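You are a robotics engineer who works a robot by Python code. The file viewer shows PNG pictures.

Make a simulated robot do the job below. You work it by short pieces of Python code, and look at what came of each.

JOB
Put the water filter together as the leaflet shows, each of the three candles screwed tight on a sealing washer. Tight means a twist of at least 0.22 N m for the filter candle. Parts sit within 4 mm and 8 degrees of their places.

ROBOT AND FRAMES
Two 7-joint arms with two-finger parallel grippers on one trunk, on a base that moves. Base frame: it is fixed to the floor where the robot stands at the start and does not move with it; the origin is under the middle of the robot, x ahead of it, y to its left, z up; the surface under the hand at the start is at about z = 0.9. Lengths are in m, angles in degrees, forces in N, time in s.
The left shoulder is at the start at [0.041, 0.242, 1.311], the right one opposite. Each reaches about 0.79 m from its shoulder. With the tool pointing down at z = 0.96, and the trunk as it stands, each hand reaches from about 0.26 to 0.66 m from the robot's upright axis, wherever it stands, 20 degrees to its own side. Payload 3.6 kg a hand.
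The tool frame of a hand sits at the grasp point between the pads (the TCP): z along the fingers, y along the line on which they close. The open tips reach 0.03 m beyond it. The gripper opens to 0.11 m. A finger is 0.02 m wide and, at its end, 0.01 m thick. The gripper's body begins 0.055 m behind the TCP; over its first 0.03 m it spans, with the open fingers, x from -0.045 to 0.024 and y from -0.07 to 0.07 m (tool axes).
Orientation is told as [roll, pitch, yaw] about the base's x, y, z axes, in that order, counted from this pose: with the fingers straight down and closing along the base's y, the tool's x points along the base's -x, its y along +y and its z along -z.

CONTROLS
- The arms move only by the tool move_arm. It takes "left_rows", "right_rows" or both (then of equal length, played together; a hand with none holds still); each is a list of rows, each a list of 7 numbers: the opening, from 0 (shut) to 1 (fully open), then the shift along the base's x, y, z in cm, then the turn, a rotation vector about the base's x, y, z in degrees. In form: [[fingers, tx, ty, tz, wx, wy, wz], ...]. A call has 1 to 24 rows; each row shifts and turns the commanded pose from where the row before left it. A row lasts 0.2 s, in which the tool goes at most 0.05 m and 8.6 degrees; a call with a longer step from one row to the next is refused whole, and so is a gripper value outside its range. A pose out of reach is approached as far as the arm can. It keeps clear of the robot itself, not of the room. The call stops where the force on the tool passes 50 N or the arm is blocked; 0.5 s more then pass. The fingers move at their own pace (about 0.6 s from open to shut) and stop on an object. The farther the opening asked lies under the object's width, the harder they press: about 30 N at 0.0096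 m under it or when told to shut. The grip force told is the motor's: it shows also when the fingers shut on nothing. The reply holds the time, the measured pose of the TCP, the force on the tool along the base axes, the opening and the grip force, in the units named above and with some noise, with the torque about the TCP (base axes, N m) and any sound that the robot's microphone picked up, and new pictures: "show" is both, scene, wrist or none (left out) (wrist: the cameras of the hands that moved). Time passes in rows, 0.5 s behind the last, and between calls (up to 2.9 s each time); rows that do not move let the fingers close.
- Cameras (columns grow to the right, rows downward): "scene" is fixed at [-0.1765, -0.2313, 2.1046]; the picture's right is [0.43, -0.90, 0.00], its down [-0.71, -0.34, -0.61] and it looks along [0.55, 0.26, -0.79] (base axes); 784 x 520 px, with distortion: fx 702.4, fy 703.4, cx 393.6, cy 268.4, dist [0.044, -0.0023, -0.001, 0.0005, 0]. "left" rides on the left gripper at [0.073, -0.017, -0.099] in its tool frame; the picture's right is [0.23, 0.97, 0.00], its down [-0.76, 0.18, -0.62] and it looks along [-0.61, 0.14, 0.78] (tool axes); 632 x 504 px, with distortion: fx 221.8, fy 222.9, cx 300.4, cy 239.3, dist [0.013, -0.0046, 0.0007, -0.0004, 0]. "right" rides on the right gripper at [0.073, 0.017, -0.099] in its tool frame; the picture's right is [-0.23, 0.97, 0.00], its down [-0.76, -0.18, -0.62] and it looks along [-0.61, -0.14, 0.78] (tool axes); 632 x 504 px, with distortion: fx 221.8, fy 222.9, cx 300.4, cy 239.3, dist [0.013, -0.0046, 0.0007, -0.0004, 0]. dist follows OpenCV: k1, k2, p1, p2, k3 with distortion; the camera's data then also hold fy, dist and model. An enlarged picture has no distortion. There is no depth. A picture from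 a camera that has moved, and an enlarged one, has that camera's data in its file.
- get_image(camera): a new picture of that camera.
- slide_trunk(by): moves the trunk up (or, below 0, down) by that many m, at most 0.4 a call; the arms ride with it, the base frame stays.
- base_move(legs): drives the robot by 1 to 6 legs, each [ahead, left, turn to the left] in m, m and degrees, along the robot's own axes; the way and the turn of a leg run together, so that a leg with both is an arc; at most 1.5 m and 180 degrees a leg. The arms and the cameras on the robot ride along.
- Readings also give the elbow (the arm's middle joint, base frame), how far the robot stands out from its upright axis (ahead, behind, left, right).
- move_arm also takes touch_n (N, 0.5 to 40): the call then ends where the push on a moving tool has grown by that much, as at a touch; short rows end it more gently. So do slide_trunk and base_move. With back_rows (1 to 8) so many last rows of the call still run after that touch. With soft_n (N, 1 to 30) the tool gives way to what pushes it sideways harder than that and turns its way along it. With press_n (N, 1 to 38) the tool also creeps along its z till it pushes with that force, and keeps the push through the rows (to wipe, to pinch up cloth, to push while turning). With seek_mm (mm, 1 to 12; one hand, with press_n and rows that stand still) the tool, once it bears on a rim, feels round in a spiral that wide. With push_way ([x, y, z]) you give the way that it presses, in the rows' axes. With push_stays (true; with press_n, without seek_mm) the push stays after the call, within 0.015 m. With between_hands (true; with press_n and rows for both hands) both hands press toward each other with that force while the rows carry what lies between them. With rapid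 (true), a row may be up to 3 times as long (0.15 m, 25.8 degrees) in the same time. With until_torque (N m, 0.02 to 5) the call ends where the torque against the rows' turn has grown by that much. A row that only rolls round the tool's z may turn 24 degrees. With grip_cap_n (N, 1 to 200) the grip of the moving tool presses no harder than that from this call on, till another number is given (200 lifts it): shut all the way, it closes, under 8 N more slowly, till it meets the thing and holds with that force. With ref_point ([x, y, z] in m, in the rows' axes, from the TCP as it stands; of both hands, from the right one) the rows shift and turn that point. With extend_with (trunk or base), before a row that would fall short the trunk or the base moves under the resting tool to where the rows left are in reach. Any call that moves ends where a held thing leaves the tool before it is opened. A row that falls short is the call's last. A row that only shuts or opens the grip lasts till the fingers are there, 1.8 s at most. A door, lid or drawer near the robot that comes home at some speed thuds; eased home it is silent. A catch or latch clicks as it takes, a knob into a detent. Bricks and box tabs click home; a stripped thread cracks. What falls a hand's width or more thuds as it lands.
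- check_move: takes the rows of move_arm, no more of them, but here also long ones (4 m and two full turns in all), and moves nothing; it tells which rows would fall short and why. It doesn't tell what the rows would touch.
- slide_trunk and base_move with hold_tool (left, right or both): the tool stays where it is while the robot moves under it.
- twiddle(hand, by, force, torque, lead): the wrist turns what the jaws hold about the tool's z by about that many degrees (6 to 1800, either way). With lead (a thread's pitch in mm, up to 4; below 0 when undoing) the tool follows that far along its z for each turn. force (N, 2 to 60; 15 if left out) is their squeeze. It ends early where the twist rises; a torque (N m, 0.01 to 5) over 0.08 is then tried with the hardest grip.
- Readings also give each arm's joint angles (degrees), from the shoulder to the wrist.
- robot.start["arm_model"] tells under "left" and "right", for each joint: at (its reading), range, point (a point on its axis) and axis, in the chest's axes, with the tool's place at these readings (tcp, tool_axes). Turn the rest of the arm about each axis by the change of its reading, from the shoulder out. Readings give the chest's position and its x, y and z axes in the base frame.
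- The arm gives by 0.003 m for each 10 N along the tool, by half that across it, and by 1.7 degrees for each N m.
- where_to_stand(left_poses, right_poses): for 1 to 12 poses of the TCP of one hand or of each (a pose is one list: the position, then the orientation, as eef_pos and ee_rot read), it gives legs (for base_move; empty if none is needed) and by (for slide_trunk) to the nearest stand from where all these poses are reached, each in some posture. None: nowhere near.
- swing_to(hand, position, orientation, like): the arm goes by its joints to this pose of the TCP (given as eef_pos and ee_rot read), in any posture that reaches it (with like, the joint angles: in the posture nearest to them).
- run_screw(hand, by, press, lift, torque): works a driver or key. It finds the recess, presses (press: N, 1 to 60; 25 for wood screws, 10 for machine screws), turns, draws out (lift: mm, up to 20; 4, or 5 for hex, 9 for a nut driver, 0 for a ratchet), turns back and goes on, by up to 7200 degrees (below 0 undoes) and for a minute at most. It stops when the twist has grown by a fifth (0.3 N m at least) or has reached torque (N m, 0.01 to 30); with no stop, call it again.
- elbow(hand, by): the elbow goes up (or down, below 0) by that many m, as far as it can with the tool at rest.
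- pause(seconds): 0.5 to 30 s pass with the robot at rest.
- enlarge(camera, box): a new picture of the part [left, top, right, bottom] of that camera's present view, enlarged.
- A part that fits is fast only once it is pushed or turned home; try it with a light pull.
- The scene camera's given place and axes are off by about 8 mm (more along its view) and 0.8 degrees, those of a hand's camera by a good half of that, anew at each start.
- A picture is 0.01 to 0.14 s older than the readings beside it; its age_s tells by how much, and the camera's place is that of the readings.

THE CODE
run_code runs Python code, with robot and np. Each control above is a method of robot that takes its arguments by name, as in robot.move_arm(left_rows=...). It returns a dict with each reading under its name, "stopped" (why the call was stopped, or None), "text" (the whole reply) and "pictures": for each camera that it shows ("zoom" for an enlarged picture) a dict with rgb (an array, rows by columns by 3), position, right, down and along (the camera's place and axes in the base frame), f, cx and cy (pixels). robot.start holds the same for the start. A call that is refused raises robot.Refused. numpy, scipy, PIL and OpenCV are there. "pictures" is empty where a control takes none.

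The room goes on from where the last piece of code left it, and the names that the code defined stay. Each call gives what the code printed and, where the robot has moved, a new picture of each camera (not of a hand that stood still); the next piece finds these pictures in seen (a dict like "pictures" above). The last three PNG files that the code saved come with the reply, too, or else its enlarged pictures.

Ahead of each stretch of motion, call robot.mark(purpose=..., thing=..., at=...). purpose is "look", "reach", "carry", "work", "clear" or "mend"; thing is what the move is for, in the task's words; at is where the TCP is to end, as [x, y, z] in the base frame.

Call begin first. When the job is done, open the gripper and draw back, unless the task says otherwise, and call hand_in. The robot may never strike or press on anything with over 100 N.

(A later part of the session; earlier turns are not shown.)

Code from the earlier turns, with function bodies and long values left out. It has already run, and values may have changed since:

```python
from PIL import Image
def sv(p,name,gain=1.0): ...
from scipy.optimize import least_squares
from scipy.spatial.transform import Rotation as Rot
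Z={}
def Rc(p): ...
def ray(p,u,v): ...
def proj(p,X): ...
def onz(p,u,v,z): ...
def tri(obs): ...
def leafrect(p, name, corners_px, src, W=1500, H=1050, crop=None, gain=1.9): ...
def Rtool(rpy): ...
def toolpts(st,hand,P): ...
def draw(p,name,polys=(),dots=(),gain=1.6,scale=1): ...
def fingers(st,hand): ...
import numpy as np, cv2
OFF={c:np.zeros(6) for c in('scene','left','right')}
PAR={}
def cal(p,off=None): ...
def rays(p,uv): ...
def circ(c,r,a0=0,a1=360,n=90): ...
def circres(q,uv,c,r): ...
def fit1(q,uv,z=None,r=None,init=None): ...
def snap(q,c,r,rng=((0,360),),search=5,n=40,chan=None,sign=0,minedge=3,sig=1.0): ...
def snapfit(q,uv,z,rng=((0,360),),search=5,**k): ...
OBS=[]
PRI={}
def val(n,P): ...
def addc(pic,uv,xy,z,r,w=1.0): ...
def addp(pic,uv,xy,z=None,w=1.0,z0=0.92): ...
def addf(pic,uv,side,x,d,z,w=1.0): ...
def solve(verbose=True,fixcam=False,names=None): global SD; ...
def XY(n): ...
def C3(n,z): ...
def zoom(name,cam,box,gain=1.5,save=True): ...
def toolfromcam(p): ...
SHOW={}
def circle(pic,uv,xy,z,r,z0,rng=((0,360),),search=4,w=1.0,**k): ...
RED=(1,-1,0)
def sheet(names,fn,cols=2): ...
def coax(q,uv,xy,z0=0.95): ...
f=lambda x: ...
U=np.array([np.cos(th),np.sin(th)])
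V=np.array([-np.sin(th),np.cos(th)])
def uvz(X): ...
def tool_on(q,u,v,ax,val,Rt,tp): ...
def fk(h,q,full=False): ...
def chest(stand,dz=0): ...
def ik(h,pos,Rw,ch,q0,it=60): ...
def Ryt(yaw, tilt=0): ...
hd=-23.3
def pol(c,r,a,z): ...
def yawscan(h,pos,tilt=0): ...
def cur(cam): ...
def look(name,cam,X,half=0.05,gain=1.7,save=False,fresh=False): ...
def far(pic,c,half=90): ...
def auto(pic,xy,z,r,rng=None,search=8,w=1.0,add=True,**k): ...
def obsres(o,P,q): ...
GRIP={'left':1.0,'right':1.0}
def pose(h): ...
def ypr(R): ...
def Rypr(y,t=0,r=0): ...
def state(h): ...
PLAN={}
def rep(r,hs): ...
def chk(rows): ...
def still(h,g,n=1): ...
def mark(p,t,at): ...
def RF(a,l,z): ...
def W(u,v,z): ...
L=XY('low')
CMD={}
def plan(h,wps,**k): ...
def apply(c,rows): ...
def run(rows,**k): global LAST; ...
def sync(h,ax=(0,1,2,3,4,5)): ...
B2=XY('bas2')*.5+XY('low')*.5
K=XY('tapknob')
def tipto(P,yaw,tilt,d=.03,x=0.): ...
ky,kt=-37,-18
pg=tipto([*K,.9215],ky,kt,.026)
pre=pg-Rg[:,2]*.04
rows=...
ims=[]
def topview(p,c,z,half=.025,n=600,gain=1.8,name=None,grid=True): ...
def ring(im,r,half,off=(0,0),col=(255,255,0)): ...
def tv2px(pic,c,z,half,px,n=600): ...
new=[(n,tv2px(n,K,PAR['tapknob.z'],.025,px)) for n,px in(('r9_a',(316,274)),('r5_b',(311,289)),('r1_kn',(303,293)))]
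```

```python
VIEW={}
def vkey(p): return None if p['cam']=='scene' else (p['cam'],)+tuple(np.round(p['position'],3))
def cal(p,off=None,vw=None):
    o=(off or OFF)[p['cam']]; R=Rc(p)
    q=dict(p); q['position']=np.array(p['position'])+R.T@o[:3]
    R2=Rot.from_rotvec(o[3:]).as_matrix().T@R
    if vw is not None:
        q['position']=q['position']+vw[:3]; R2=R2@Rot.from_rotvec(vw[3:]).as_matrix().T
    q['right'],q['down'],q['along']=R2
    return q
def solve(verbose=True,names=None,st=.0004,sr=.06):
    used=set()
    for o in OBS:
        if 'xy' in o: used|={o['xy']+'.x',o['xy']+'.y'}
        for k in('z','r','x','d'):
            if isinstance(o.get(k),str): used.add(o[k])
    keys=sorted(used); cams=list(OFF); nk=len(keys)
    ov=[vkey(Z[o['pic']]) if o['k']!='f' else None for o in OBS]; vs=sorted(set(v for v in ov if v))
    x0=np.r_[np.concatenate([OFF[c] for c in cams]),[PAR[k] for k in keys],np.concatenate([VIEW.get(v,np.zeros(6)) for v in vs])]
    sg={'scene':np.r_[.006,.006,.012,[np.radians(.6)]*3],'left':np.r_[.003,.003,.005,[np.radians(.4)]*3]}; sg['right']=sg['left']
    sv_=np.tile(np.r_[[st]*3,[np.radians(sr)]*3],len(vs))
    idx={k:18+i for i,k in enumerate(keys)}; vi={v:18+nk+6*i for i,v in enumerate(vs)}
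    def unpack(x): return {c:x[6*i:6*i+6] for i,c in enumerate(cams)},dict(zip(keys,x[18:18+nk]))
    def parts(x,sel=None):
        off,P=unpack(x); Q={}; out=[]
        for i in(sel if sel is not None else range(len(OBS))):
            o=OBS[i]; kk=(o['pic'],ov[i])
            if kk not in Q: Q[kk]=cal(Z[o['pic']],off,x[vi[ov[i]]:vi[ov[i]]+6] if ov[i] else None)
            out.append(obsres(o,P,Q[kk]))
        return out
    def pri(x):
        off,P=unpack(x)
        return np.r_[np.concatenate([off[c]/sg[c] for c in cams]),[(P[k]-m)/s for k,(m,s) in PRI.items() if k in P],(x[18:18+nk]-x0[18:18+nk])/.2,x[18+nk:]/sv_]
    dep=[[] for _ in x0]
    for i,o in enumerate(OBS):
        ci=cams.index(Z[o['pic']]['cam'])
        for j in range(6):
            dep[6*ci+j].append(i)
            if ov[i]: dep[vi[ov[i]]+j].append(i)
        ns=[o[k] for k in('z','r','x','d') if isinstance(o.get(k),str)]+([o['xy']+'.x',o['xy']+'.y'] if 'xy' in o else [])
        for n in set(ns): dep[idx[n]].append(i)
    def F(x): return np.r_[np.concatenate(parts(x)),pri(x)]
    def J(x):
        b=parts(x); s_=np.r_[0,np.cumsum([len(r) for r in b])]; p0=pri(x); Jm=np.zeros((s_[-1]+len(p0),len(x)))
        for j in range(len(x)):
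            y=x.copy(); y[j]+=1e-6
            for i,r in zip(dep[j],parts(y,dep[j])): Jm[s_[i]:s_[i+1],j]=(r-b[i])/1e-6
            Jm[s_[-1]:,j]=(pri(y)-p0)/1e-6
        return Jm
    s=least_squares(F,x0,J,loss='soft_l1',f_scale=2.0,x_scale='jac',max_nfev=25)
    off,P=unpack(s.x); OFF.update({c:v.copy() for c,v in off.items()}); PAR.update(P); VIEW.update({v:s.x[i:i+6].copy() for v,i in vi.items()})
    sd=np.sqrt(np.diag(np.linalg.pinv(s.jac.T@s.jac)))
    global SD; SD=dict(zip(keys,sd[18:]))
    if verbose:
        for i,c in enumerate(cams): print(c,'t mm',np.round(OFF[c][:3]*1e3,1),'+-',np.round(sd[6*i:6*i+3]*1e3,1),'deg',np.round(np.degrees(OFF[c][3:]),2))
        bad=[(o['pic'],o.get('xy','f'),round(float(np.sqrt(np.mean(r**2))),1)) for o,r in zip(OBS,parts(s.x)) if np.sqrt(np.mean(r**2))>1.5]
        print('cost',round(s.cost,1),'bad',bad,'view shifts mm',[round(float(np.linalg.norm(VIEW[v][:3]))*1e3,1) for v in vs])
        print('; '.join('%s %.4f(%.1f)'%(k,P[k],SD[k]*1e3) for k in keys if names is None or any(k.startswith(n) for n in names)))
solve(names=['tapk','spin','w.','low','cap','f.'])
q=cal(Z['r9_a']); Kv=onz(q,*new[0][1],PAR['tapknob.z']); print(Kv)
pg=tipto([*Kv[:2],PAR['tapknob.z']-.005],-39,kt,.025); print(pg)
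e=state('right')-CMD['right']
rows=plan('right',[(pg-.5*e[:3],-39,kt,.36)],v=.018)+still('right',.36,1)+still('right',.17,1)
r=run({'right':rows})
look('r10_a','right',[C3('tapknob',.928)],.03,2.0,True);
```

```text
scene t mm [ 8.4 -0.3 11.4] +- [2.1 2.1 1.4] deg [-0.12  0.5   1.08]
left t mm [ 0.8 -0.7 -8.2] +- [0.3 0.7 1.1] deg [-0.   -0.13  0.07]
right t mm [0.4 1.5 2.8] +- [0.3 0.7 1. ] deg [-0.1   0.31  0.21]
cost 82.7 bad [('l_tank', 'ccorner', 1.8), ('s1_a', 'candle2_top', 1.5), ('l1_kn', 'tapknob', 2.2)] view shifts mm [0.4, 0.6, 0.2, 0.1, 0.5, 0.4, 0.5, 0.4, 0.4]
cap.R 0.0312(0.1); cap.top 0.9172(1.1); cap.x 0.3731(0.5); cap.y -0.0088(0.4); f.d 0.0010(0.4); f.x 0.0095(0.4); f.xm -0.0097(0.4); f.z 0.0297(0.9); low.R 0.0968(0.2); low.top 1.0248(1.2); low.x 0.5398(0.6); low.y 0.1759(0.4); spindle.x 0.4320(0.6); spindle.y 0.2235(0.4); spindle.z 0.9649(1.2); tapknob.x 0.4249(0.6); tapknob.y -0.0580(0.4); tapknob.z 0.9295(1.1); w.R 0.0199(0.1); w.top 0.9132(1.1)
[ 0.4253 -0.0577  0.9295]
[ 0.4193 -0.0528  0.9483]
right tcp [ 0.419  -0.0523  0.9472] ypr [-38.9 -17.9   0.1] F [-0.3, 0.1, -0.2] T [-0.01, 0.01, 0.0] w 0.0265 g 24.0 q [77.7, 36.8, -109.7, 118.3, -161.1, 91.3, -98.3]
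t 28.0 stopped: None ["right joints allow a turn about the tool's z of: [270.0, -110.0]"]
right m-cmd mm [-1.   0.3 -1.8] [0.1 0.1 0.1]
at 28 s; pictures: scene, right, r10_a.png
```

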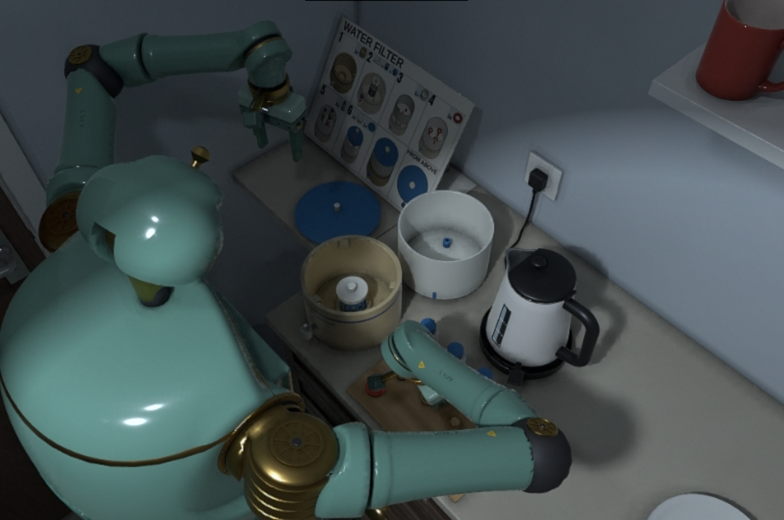

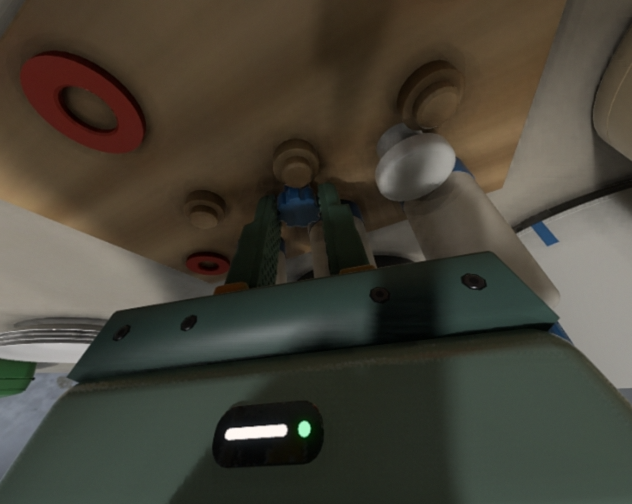

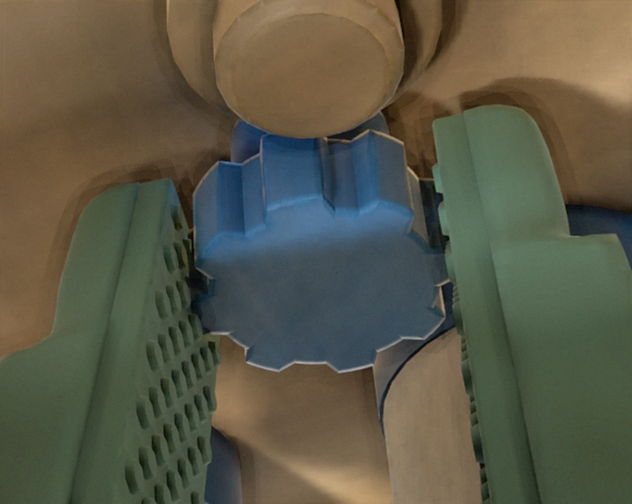

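```python
zk=PAR['tapknob.z']; K=XY('tapknob')
def edge_center(pic,c,z,half,mask_fn): pass
imA=ring(topview(Z['r10_a'],K,zk,gain=2.4),.0143,.025)
Image.fromarray(imA).save('a.png')
tpK,RtK=pose('right'); print(K,tpK)
SP=XY('spindle'); print(SP,uvz(np.r_[SP,0]))
koff=RtK.T@(np.r_[K,zk]-tpK); print(koff)
py=-35
def kpose(P,yaw=py): return np.array(P)-Ryt(yaw,kt)@koff
c0=CMD['right'][:3]
rows=plan('right',[(c0+[0,0,.025],-39,kt,None),(kpose(W(.36,.16,1.0)),-38,kt,None),(kpose(W(.305,.29,1.015)),py,kt,None),(kpose([*SP,1.002]),py,kt,None)])
print(np.array([np.r_[uvz(y[:3]+Ryt(*y[3:5])@koff),y[3:]] for y in PLAN['right']])); chk({'right':rows})
```

```text
[ 0.4249 -0.058 ] [ 0.419  -0.0523  0.9472]
[0.432  0.2235] [0.308 0.376 0.   ]
[-0.0023 -0.0009  0.0193]
[[  0.414    0.115    0.931  -39.     -18.       0.       0.17  ]
 [  0.414    0.115    0.954  -39.     -18.       0.       0.17  ]
 [  0.394    0.127    0.981  -38.7124 -18.       0.       0.17  ]
 [  0.367    0.149    0.996  -38.2206 -18.       0.       0.17  ]
 [  0.351    0.181    1.005  -37.4688 -18.       0.       0.17  ]
 [  0.336    0.216    1.01   -36.4428 -18.       0.       0.17  ]
 [  0.321    0.251    1.013  -35.507  -18.       0.       0.17  ]
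 [  0.307    0.286    1.015  -35.0068 -18.       0.       0.17  ]
 [  0.3      0.323    1.012  -35.     -18.       0.       0.17  ]
 [  0.305    0.36     1.006  -35.     -18.       0.       0.17  ]
 [  0.308    0.376    1.002  -35.     -18.       0.       0.17  ]]
{'right': 10} right hand would fall short: row 7, 8 (row 7: the arm would meet the robot's body; short by 0.032 m and 0.0 degrees; another posture of the arm reaches the last pose; with extend_with the robot looks for a place from which the rows are in reach)
at 28 s; pictures: scene, a.png
```

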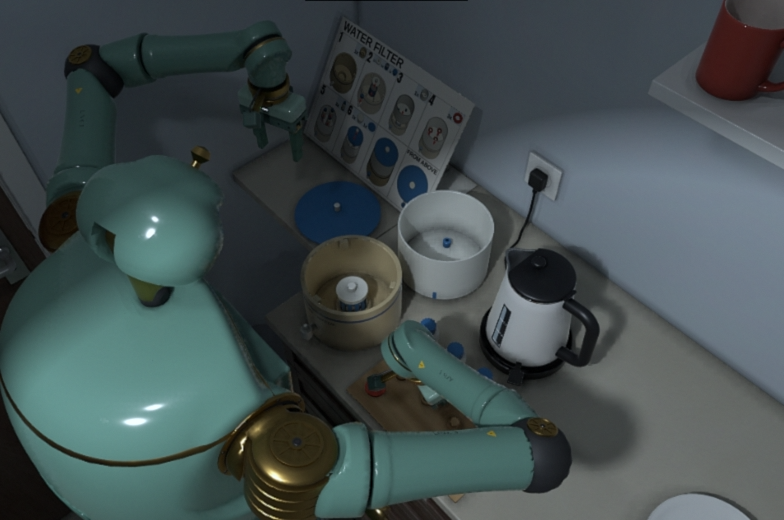

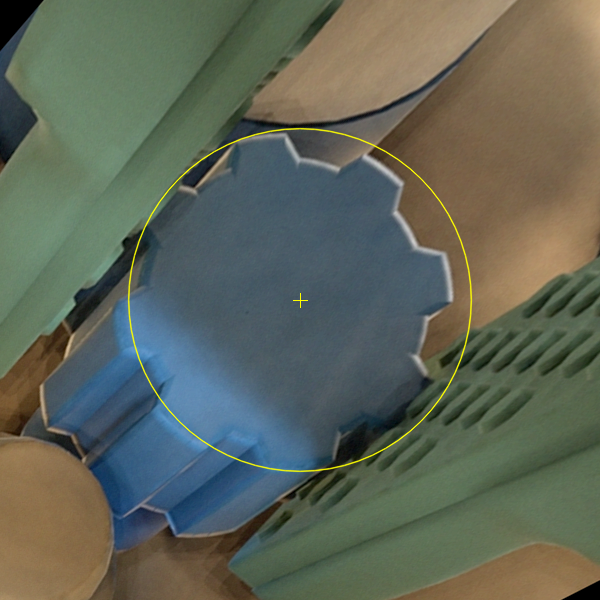

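```python
koff=RtK.T@(np.r_[K+[0,.0013],zk]-tpK); print(koff)
def tryp(w):
    rows=plan('right',[(c0+[0,0,.025],-39,kt,None)]+[(kpose(p),py,kt,None) for p in w]); 
    P=np.array([y[:3]+Ryt(*y[3:5])@koff for y in PLAN['right']])
    fin=np.array([[y[:3]+Ryt(*y[3:5])@np.array([x,s*.026,.03]) for x in(-.01,.01) for s in(-1,1)] for y in PLAN['right']])
    print(np.c_[[uvz(p) for p in P],np.linalg.norm(P[:,:2]-L,axis=1)-.097-.014,np.linalg.norm(fin[:,:,:2]-L,axis=2).min(1)-.097]); chk({'right':rows}); return rows
rowsA=tryp([W(.375,.17,.995),W(.33,.275,1.005),W(.311,.335,1.004),[*SP,1.002]])
rowsB=tryp([W(.385,.17,1.02),W(.345,.295,1.062),W(.31,.372,1.05),[*SP,1.002]])
```

```text
[-0.0015  0.0002  0.019 ]
[[0.414  0.116  0.931  0.1483 0.1355]
 [0.414  0.116  0.953  0.1483 0.1355]
 [0.4    0.132  0.979  0.1333 0.1207]
 [0.381  0.16   0.992  0.1097 0.098 ]
 [0.366  0.192  0.999  0.0827 0.0699]
 [0.352  0.224  1.003  0.0579 0.044 ]
 [0.338  0.257  1.005  0.0374 0.0232]
 [0.324  0.29   1.005  0.0229 0.0099]
 [0.314  0.325  1.004  0.0138 0.0045]
 [0.308  0.36   1.003  0.0096 0.0065]
 [0.308  0.376  1.002  0.0085 0.0088]]
{'right': 10} every row is in reach
[[ 0.414   0.116   0.931   0.1483  0.1355]
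 [ 0.414   0.116   0.955   0.1483  0.1355]
 [ 0.405   0.131   0.988   0.1341  0.1215]
 [ 0.391   0.158   1.012   0.1091  0.0971]
 [ 0.378   0.19    1.031   0.0811  0.069 ]
 [ 0.368   0.224   1.046   0.0518  0.0385]
 [ 0.358   0.259   1.058   0.0242  0.01  ]
 [ 0.345   0.296   1.062   0.0039 -0.0097]
 [ 0.329   0.331   1.06   -0.0027 -0.0118]
 [ 0.313   0.366   1.054   0.0044  0.0025]
 [ 0.308   0.376   1.019   0.0084  0.0086]
 [ 0.308   0.376   1.002   0.0085  0.0088]]
{'right': 11} every row is in reach
at 28 s; pictures: scene
```

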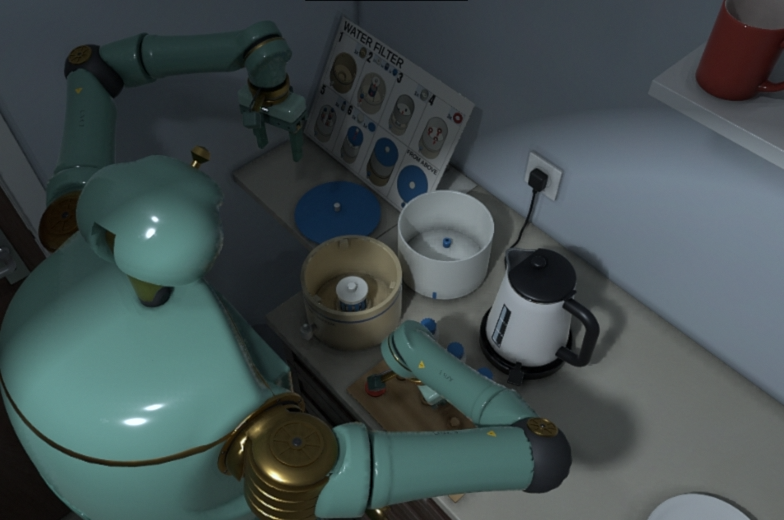

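```python
mark('carry','tap knob',kpose([*SP,.977]))
rows=plan('right',[(c0+[0,0,.025],-39,kt,None)]+[(kpose(p),py,kt,None) for p in [W(.385,.17,1.02),W(.345,.29,1.065),W(.307,.37,1.058),W(.306,.376,1.03),[*SP,1.002]]],v=.035)
chk({'right':rows})
r=run({'right':rows})
def spview():
    look('r11_a','right',[np.r_[SP,.955],np.r_[SP,1.0]],.02);look('s11_a','scene',[np.r_[SP,.965]],.02)
    tp,Rt=pose('right'); kc=tp+Rt@koff; print('knob top',kc,'spindle',SP); ims=[]
    for n in('r11_a','s11_a'):
        q=cal(Z[n]); ims.append(draw(q,None,[proj(q,circ(kc,.0139)),proj(q,circ(kc-[0,0,.022],.009)),proj(q,circ(np.r_[SP,PAR['spindle.z']],.004)),proj(q,circ(np.r_[SP,.955],.0115))],gain=2.2)[:504])
    Image.fromarray(np.hstack(ims)).save('a.png')
spview()
```

```text
{'right': 13} every row is in reach
right tcp [0.426  0.2273 1.0183] ypr [-35.4 -17.9   0.1] F [0.2, 0.1, 0.5] T [0.03, -0.02, 0.04] w 0.0265 g 23.9 q [87.9, -14.0, -107.4, 103.5, -146.4, 106.5, -80.2]
t 31.4 stopped: None ["right joints allow a turn about the tool's z of: [260.0, -110.0]"]
right m-cmd mm [ 0.2 -0.3 -1.3] [-0.4  0.1  0.1]
knob top [0.4321 0.2232 1.0007] spindle [0.432  0.2235]
at 31 s; pictures: scene, right, a.png
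```

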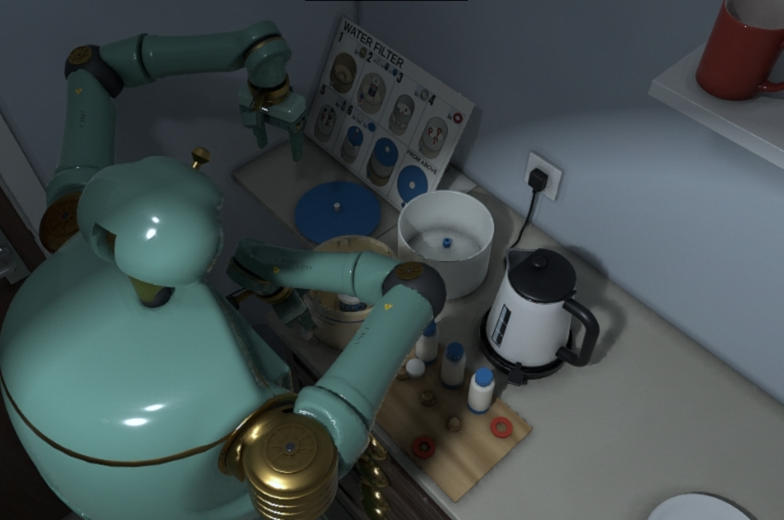

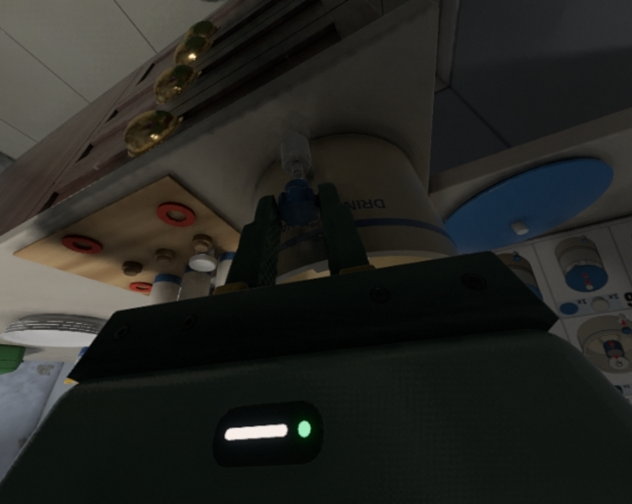

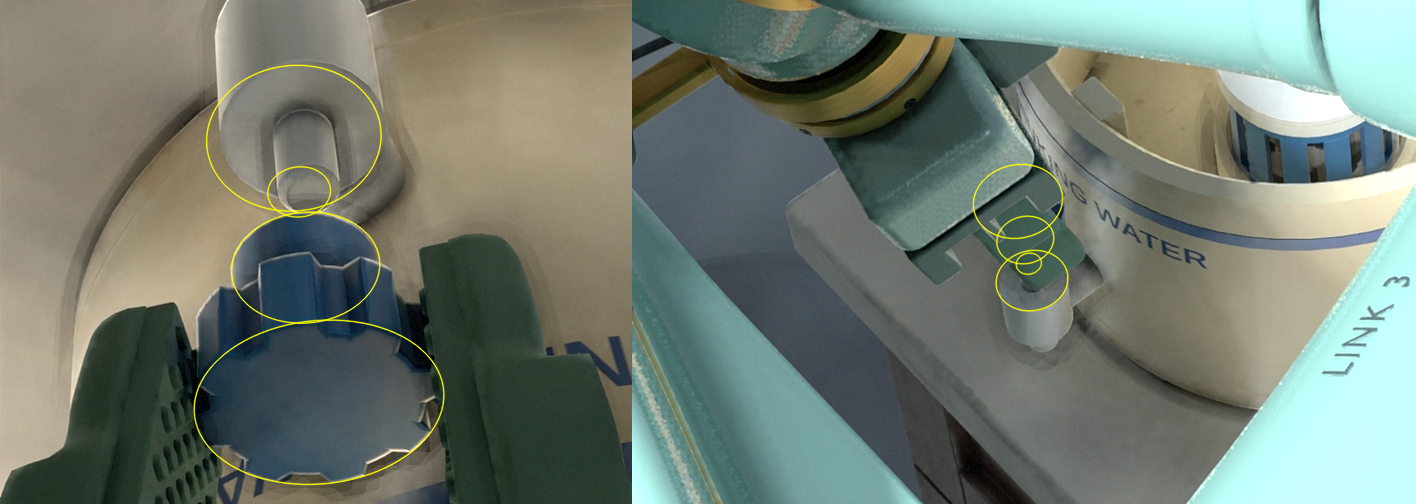

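```python
q=cal(Z['r11_a']); sp=onz(q,307,190,PAR['spindle.z']); tp,Rt=pose('right'); kc=tp+Rt@koff
d=sp[:2]-kc[:2]-.0003*np.array(q['right'])[:2]; print(sp,d)
addp('r11_a',(307,190),'spindle',w=1.5)
g=GRIP['right']; mark('work','tap knob',kpose([*SP,.977]))
rows=[[g,d[0]*100,d[1]*100,-.5,0,0,0]]+[[g,0,0,-.35,0,0,0]]*7
r=run({'right':rows},touch_n=4)
spview()
```

```text
[0.4326 0.2244 0.9649] [0.0003 0.001 ]
right tcp [0.4247 0.228  0.9935] ypr [-34.9 -18.1   0.1] F [1.9, -1.0, 3.1] T [-0.01, -0.07, 0.02] w 0.0265 g 23.3 q [84.4, -14.4, -109.9, 101.4, -149.2, 104.9, -80.2]
t 33.7 stopped: stopped in row 8 (right hand): the force on the tool changed by as much as was asked; the commanded pose now lies on the row's line, as far along as the tool got ["right joints allow a turn about the tool's z of: [260.0, -110.0]", 'heard: snap', "stopped in row 8 (right hand): the force on the tool changed by as much as was asked; the commanded pose now lies on the row's line, as far along as the tool got"]
right m-cmd mm [-1.5 -0.6  0. ] [ 0.1 -0.1  0.1]
knob top [0.4308 0.2239 0.9759] spindle [0.432  0.2235]
at 34 s; pictures: scene, right, a.png
```

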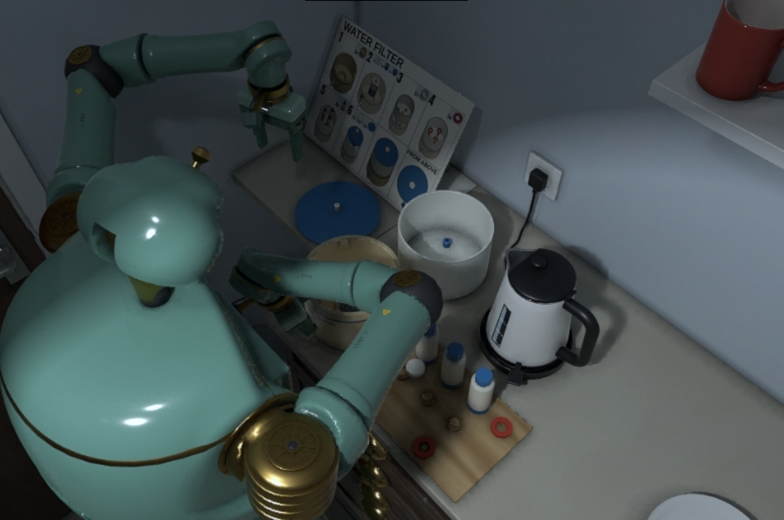

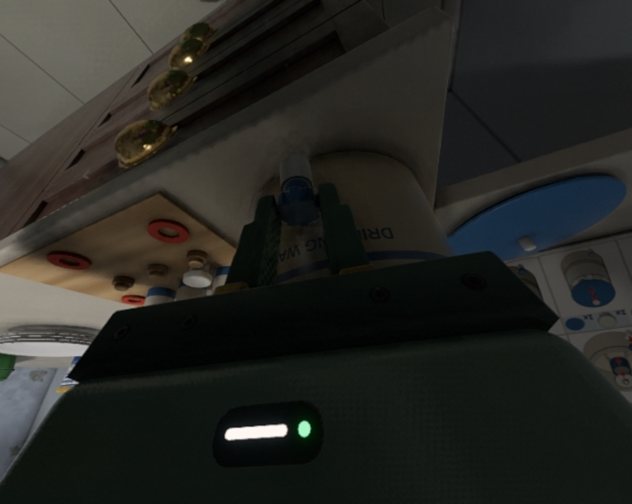

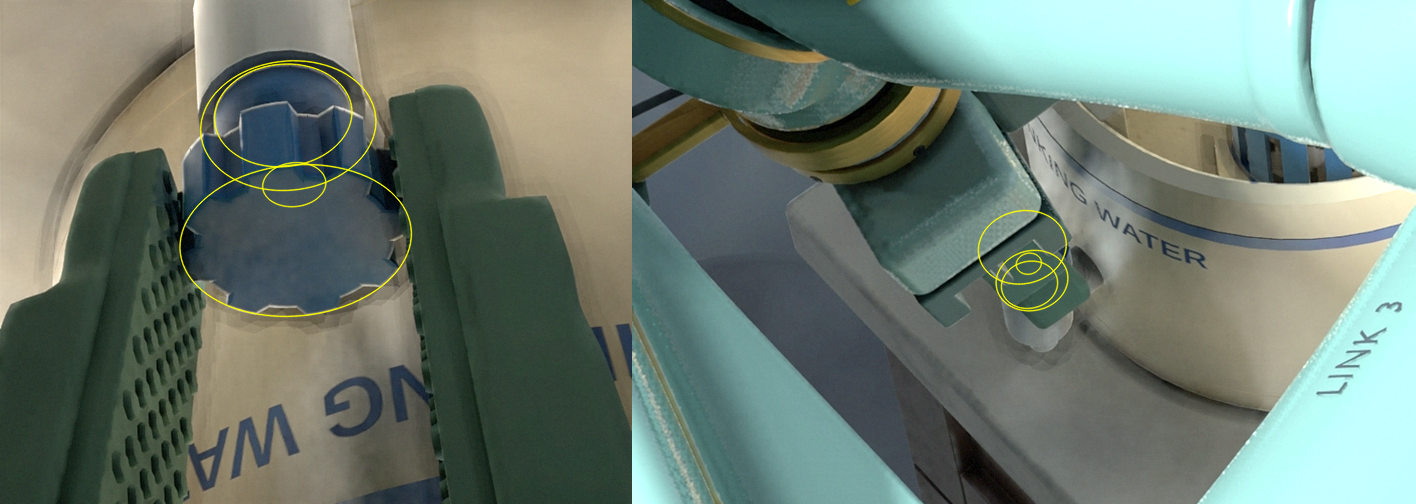

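```python
UP=XY('up0'); L=XY('low')
def ang(d): return np.degrees(np.arctan2(d[1],d[0]))
print('up',UP,PAR['up0.top'],PAR['up.R'],'post z',PAR['post.top0'],'mark z',PAR['mark.z'])
for n in('p0','p2','mark','mark2'): print(n,ang(XY(n)-UP),np.linalg.norm(XY(n)-UP))
print('tap',ang(XY('spindle')-L))
# lugs
for pic,px in(('s9_a',((1268-632,232),(812-632,310),(980-632,5))),('s5_a',((637,718-521),(178,797-521)))):
    for uv in px: d=onz(cal(Z[pic]),*uv,PAR['low.top']-.007)[:2]-L; print('lug',ang(d),np.linalg.norm(d))
q=cal(Z['s2_up'])
print('post base',coax(q,[(387,262),(395,272),(406,275),(418,271),(426,260)],XY('p0'),.92))
print('inner rim',coax(q,[(173,160),(205,250),(300,318),(400,339),(520,318),(600,258),(630,180)],UP,1.035))
print('shoulder',coax(q,[(185,428),(250,495),(300,515),(500,508),(570,458),(603,400)],UP,.912))
print('spout',tri([(cal(Z['s2_ket']),1047-784,22),(cal(Z['s2_ket']),1047-784,22)])[0] if 0 else [uvz(onz(cal(Z['s2_ket']),1037-784,30,z)) for z in(1.05,1.1,1.15)])
aU=hd+135; yU=aU-90
gU=pol(UP,PAR['up.R']-.0017,aU,PAR['up0.top']-.022); print(gU,uvz(gU))
WA=XY('wA'); wt=12
def wpose(P,yaw,tilt=wt,x=-.003,z=.0285): return np.array(P)-Ryt(yaw,tilt)@np.array([x,0,z])
hA=wpose([*WA,.96],hd-60)
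c0=CMD['right'][:3].copy(); GRIP['right']=.33
rr=still('right',.33,1)+plan('right',[(c0+np.r_[-.004*U,.06],py,kt+3,.34),(W(.33,.31,1.095),py-8,-8,.4),(W(.335,.15,1.06),hd-45,6,.48),(hA,hd-60,wt,.52)])
print(np.array([np.r_[uvz(y),y[3:]] for y in PLAN['right']]))
rl=plan('left',[(gU+np.r_[-.02*U+.03*V,.13],yU-4,0,.38),(gU+[0,0,.075],yU,0,.35)],v=.03)
chk({'right':rr}); chk({'left':rl})
```

```text
up [0.72   0.0531] 1.0351010539249246 0.09578578065632162 post z 0.9318130959011359 mark z 0.9233777389556131
p0 11.59083082265519 0.047050502572936255
p2 -108.54708815565385 0.04749737358239524
mark -168.7246886678724 0.0952299647798062
mark2 70.79817552684895 0.09600099914071694
tap 156.19716946447954
lug -81.30734086857377 0.08293074778329144
lug 153.74311313097394 0.08155010052996946
lug 36.40752598374373 0.07299836116676665
lug -80.86159471036052 0.08253686275469693
lug 153.35461538599807 0.08140155369390473
post base (array([0.9163, 0.0088]), np.float64(1.5))
inner rim (array([1.0344, 0.0919]), np.float64(0.6))
shoulder (array([0.9099, 0.0955]), np.float64(3.1))
spout [array([0.665, 0.197, 1.05 ]), array([0.63 , 0.174, 1.1  ]), array([0.596, 0.151, 1.15 ])]
[0.6852 0.1405 1.0131] [0.574 0.4   1.013]
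[[  0.301    0.378    0.994  -35.     -18.      -0.       0.33  ]
 [  0.299    0.379    1.017  -35.     -17.1573  -0.       0.3315]
 [  0.297    0.378    1.056  -35.0316 -14.742    0.       0.3413]
 [  0.31     0.353    1.082  -37.8435 -11.6893   0.       0.367 ]
 [  0.326    0.319    1.094  -41.8142  -8.8506   0.       0.3934]
 [  0.338    0.282    1.093  -47.0915  -5.2456   0.       0.4178]
 [  0.341    0.243    1.087  -53.112   -1.6951   0.       0.4379]
 [  0.339    0.205    1.078  -59.289    1.6172   0.       0.4555]
 [  0.336    0.167    1.066  -65.4419   4.6698   0.       0.4721]
 [  0.334    0.131    1.051  -71.355    7.3648   0.       0.4886]
 [  0.331    0.099    1.028  -76.593    9.5698   0.       0.503 ]
 [  0.326    0.071    1.001  -81.2945  11.3332   0.       0.5151]
 [  0.324    0.059    0.989  -83.3     12.       0.       0.52  ]]
{'right': 13} every row is in reach
{'left': 11} every row is in reach
at 34 s; pictures: scene
```

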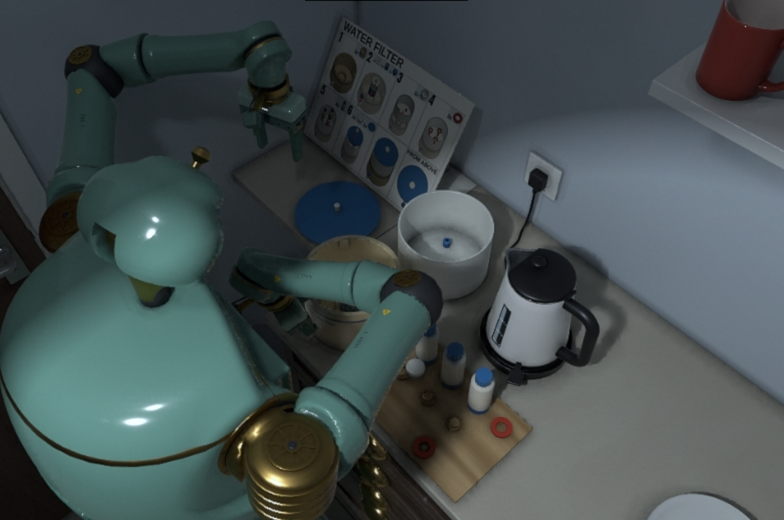

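```python
mark('reach','upper tank',gU)
r=run({'right':rr,'left':[[GRIP['left']]+[0.]*6]*2+rl})
look('l12_a','left',[np.r_[UP,1.035],np.r_[UP,.92]],.1); look('l12_b','left',[np.r_[L,1.025]],.1)
look('r12_a','right',[C3('wA','wA.top')],.03); look('s12_a','scene',[np.r_[SP,.965],np.r_[L,1.0]],.04)
print(auto('r12_a','wA','wA.top','w.R',chan=RED,sign=-1,search=15))
ims=[]
for n in('l12_a','l12_b'):
    q=cal(Z[n]); ims.append(draw(q,None,[proj(q,circ(C3('up0','up0.top'),PAR['up.R'])),proj(q,circ(C3('low','low.top'),PAR['low.R']))],gain=1.5))
Image.fromarray(np.hstack(ims)).save('a.png'); sheet(['r12_a','s12_a'],'b.png')
```

```text
right tcp [ 0.3217 -0.074   0.9879] ypr [-83.5  12.3  -0.1] F [0.1, -0.3, -0.2] T [0.01, 0.01, -0.01] w 0.0577 g 0.0 q [65.0, 61.2, -87.6, 128.3, -130.5, 87.6, -78.7]
left tcp [0.6851 0.1402 1.0883] ypr [21.5  0.3  0.2] F [0.5, -0.1, 0.6] T [0.0, -0.02, 0.0] w 0.0392 g 0.0 q [89.6, 20.8, -90.1, 69.5, -126.2, 106.2, -120.2]
t 37.4 stopped: None ["left joints allow a turn about the tool's z of: [50.0, -310.0]", "right joints allow a turn about the tool's z of: [280.0, -100.0]"]
right m-cmd mm [ 0.6 -0.3 -0.6] [-0.2  0.3 -0.1]
left m-cmd mm [-0.2 -0.3  0.2] [-0.2  0.3  0.2]
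(array([ 0.3218, -0.07  ,  0.9135]), np.float64(0.01990175802209614), 40)
at 37 s; pictures: scene, right, left, a.png, b.png
```

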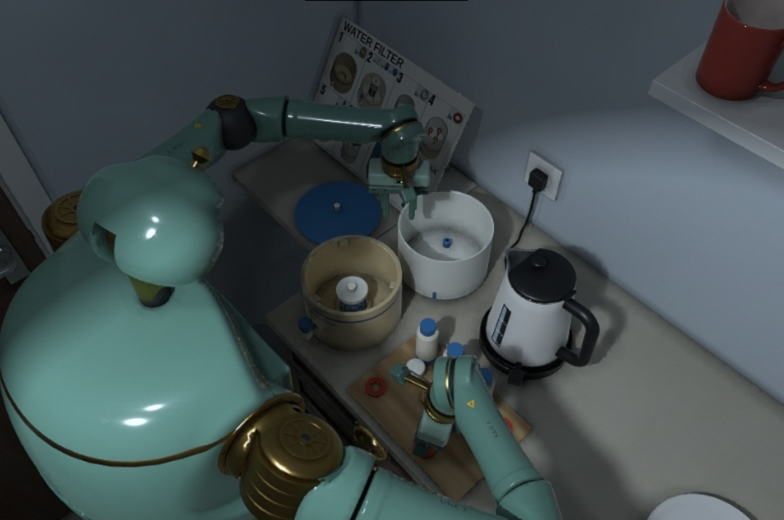

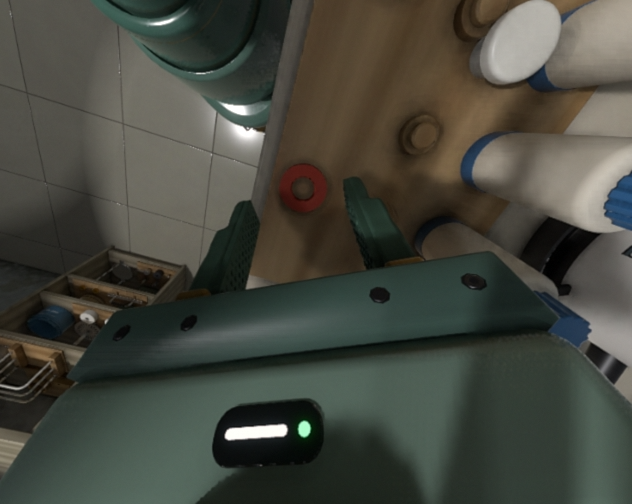

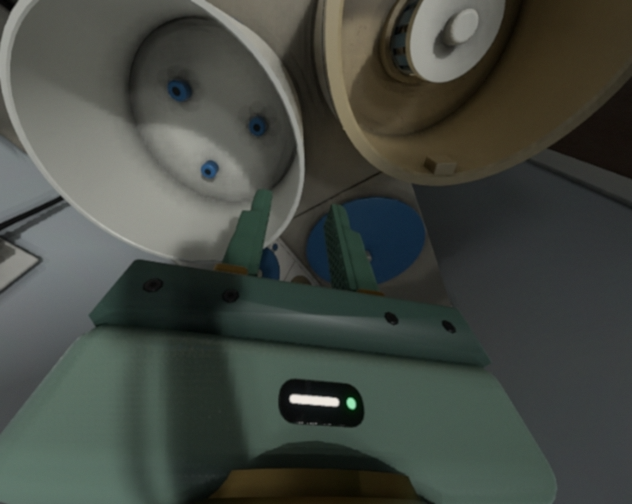

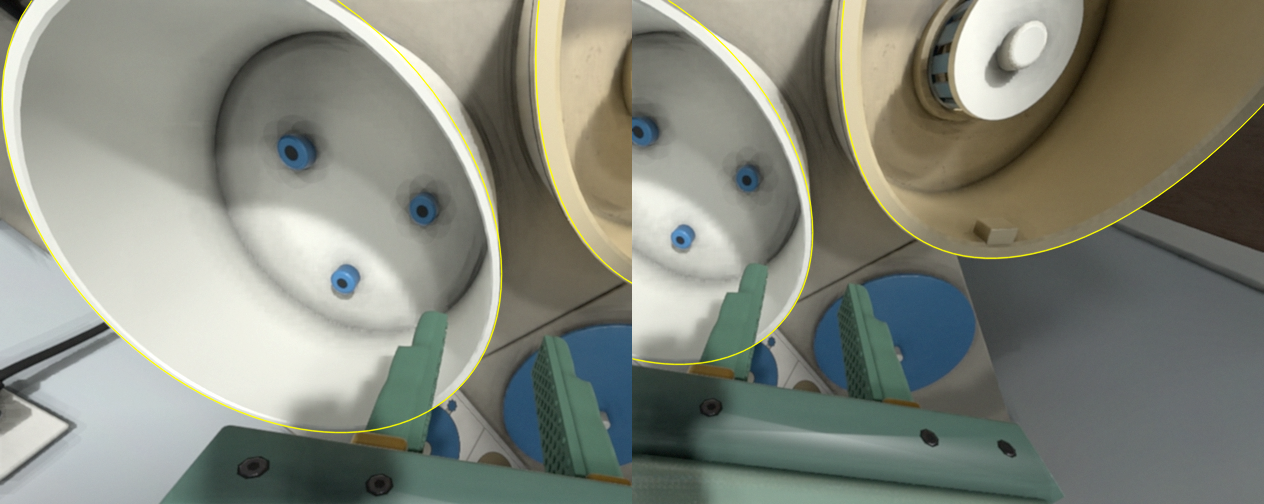

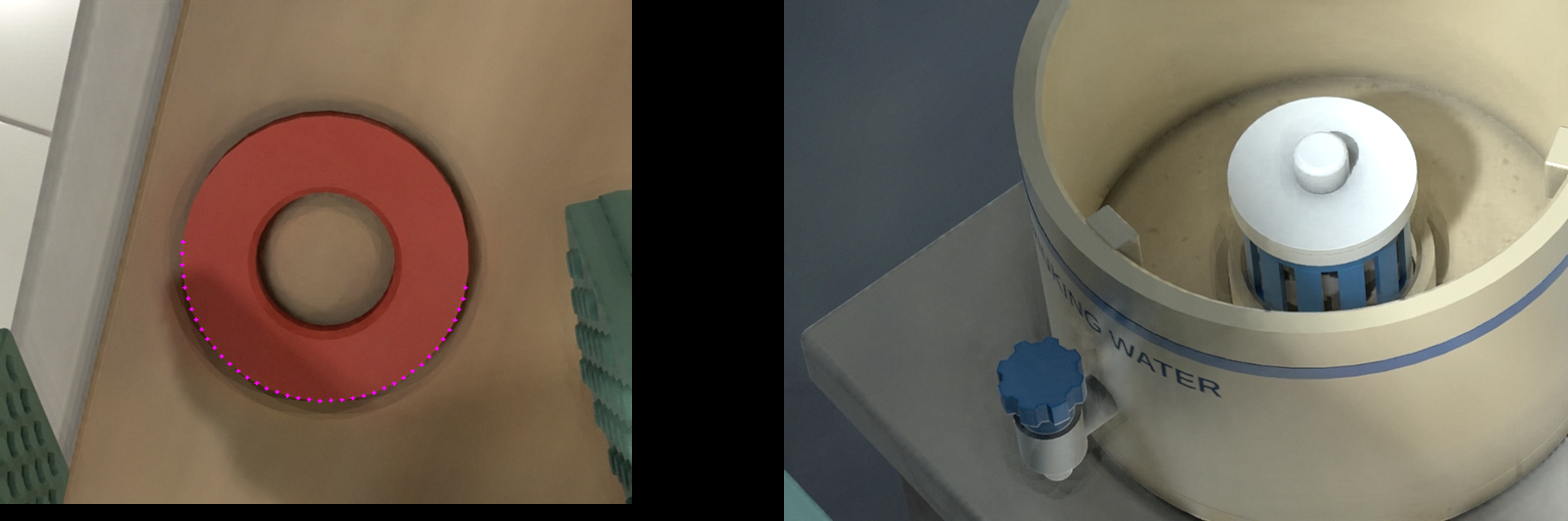

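```python
def darkspot(pic,uv,rad=7):
    im=Z[pic]['rgb'].astype(float); u,v=[int(round(x)) for x in uv]
    for _ in range(3):
        sub=im[v-rad:v+rad+1,u-rad:u+rad+1,2]; lo=np.percentile(sub,5); hi=np.percentile(sub,70); w=np.clip((lo+hi)/2-sub,0,None)
        yy,xx=np.mgrid[v-rad:v+rad+1,u-rad:u+rad+1]; c=np.array([(w*xx).sum(),(w*yy).sum()])/w.sum(); u,v=[int(round(x)) for x in c]
    return c
look('l12_p','left',[np.r_[UP,.93]],.062)
PAR.update({'p1.x':UP[0]+.047*np.cos(np.radians(131.4)),'p1.y':UP[1]+.047*np.sin(np.radians(131.4))})
SHOW['l12_p']=[]
for n in('p0','p1','p2'):
    uv=darkspot('l12_p',proj(cal(Z['l12_p']),C3(n,'post.top0'))[0],16); addp('l12_p',uv,n,z='post.top0',w=1.5); SHOW['l12_p'].append(uv)
print(auto('l12_a','up0','up0.top','up.R',rng=((-110,50),(100,170)),search=5,sign=-1))
print(auto('l12_b','low','low.top','low.R',rng=((0,90),),search=5,sign=-1))
solve(names=['up','low','p0','p1','p2','post','w','spin','f.'])
sheet(['l12_a','l12_b','l12_p'],'a.png')
UP=XY('up0');L=XY('low'); print(np.mean([XY(n) for n in('p0','p1','p2')],0),[(ang(XY(n)-UP),np.linalg.norm(XY(n)-UP)) for n in('p0','p1','p2')])
```

```text
(array([0.7209, 0.0529, 1.0351]), np.float64(0.09575288329009747), 22)
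(array([0.5405, 0.1757, 1.0248]), np.float64(0.0968806612181986), 39)
scene t mm [ 7.8 -0.  10.8] +- [2.  1.9 1.3] deg [-0.08  0.55  1.09]
left t mm [ 0.8 -0.3 -8.3] +- [0.3 0.6 0.8] deg [-0.06 -0.13  0.08]
right t mm [0.4 1.9 2.9] +- [0.3 0.6 0.7] deg [-0.14  0.31  0.25]
cost 90.6 bad [('l_tank', 'ccorner', 1.8), ('s1_a', 'candle3_top', 1.5), ('s1_a', 'candle2_top', 1.5), ('l1_kn', 'tapknob', 2.2)] view shifts mm [0.4, 0.7, 0.4, 0.3, 0.1, 0.6, 0.6, 0.4, 0.2, 0.3, 0.9, 0.7]
f.d 0.0008(0.3); f.x 0.0093(0.4); f.xm -0.0098(0.4); f.z 0.0290(0.9); low.R 0.0969(0.2); low.top 1.0252(0.9); low.x 0.5406(0.4); low.y 0.1758(0.3); p0.x 0.7672(0.7); p0.y 0.0621(0.4); p1.x 0.6901(0.6); p1.y 0.0881(0.4); p2.x 0.7061(0.6); p2.y 0.0082(0.5); post.top0 0.9322(1.2); spindle.x 0.4328(0.4); spindle.y 0.2235(0.3); spindle.z 0.9653(0.9); up.R 0.0959(0.1); up0.top 1.0354(0.9); up0.x 0.7211(0.5); up0.y 0.0529(0.3); w.R 0.0199(0.1); w.top 0.9135(0.9); wA.top 0.9137(0.9); wA.x 0.3213(0.4); wA.y -0.0708(0.3); wB.x 0.3942(0.4); wB.y 0.0588(0.3); wC.x 0.4133(0.5); wC.y -0.1833(0.4)
[0.7211 0.0528] [(np.float64(11.272222371581336), np.float64(0.047038418664681746)), (np.float64(131.35703475623447), np.float64(0.046862307546527406)), (np.float64(-108.52299422127196), np.float64(0.047164747903166264))]
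at 37 s; pictures: a.png
```

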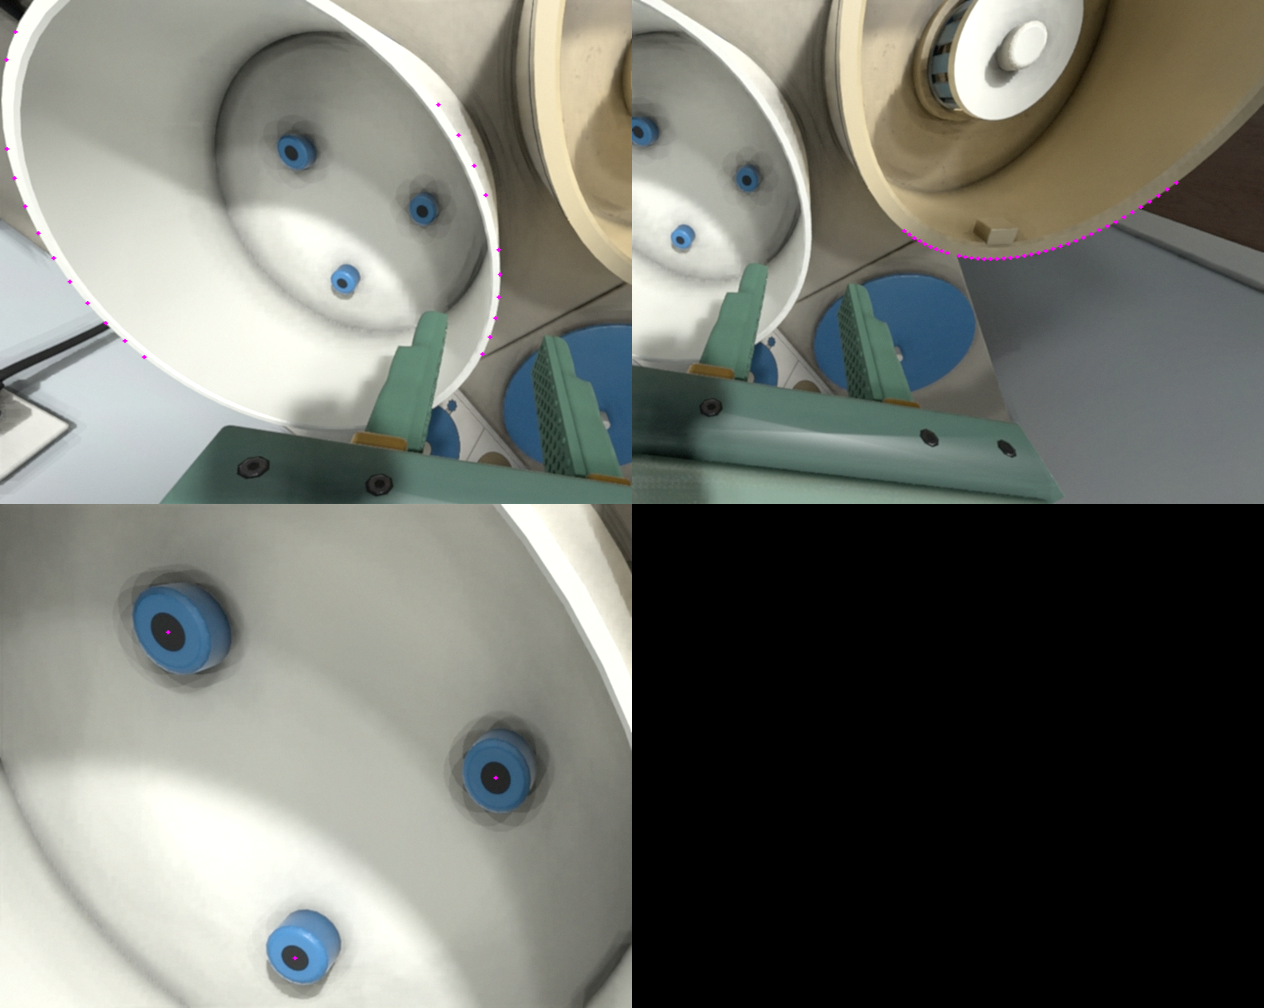

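```python
gU=pol(UP,.0940,aU,PAR['up0.top']-.022)
rows=plan('left',[(gU,yU,0,.22)],v=.03)+still('left',.15,1)+still('left',0,1)
r=run({'left':rows})
tpU,RtU=pose('left')
look('l13_p','left',[np.r_[UP,.93]],.062)
pp=[onz(cal(Z['l13_p']),*darkspot('l13_p',proj(cal(Z['l13_p']),C3(n,'post.top0'))[0],20),PAR['post.top0']) for n in('p0','p1','p2')]
print(np.array(pp),np.mean(pp,0))
```

```text
left tcp [0.6856 0.1423 1.0139] ypr [21.5  0.3  0.3] F [0.1, -0.3, -1.0] T [0.07, 0.0, 0.03] w 0.0039 g 30.1 q [81.4, 19.1, -89.6, 65.6, -129.1, 99.1, -118.6]
t 39.9 stopped: None ["left joints allow a turn about the tool's z of: [60.0, -300.0]"]
left m-cmd mm [-0.7  2.1  0.5] [-0.2  0.3  0.3]
[[0.7655 0.0623 0.9322]
 [0.6893 0.0912 0.9322]
 [0.7024 0.0106 0.9322]] [0.7191 0.0547 0.9322]
at 40 s; pictures: scene, left, 212_zoom.png
```

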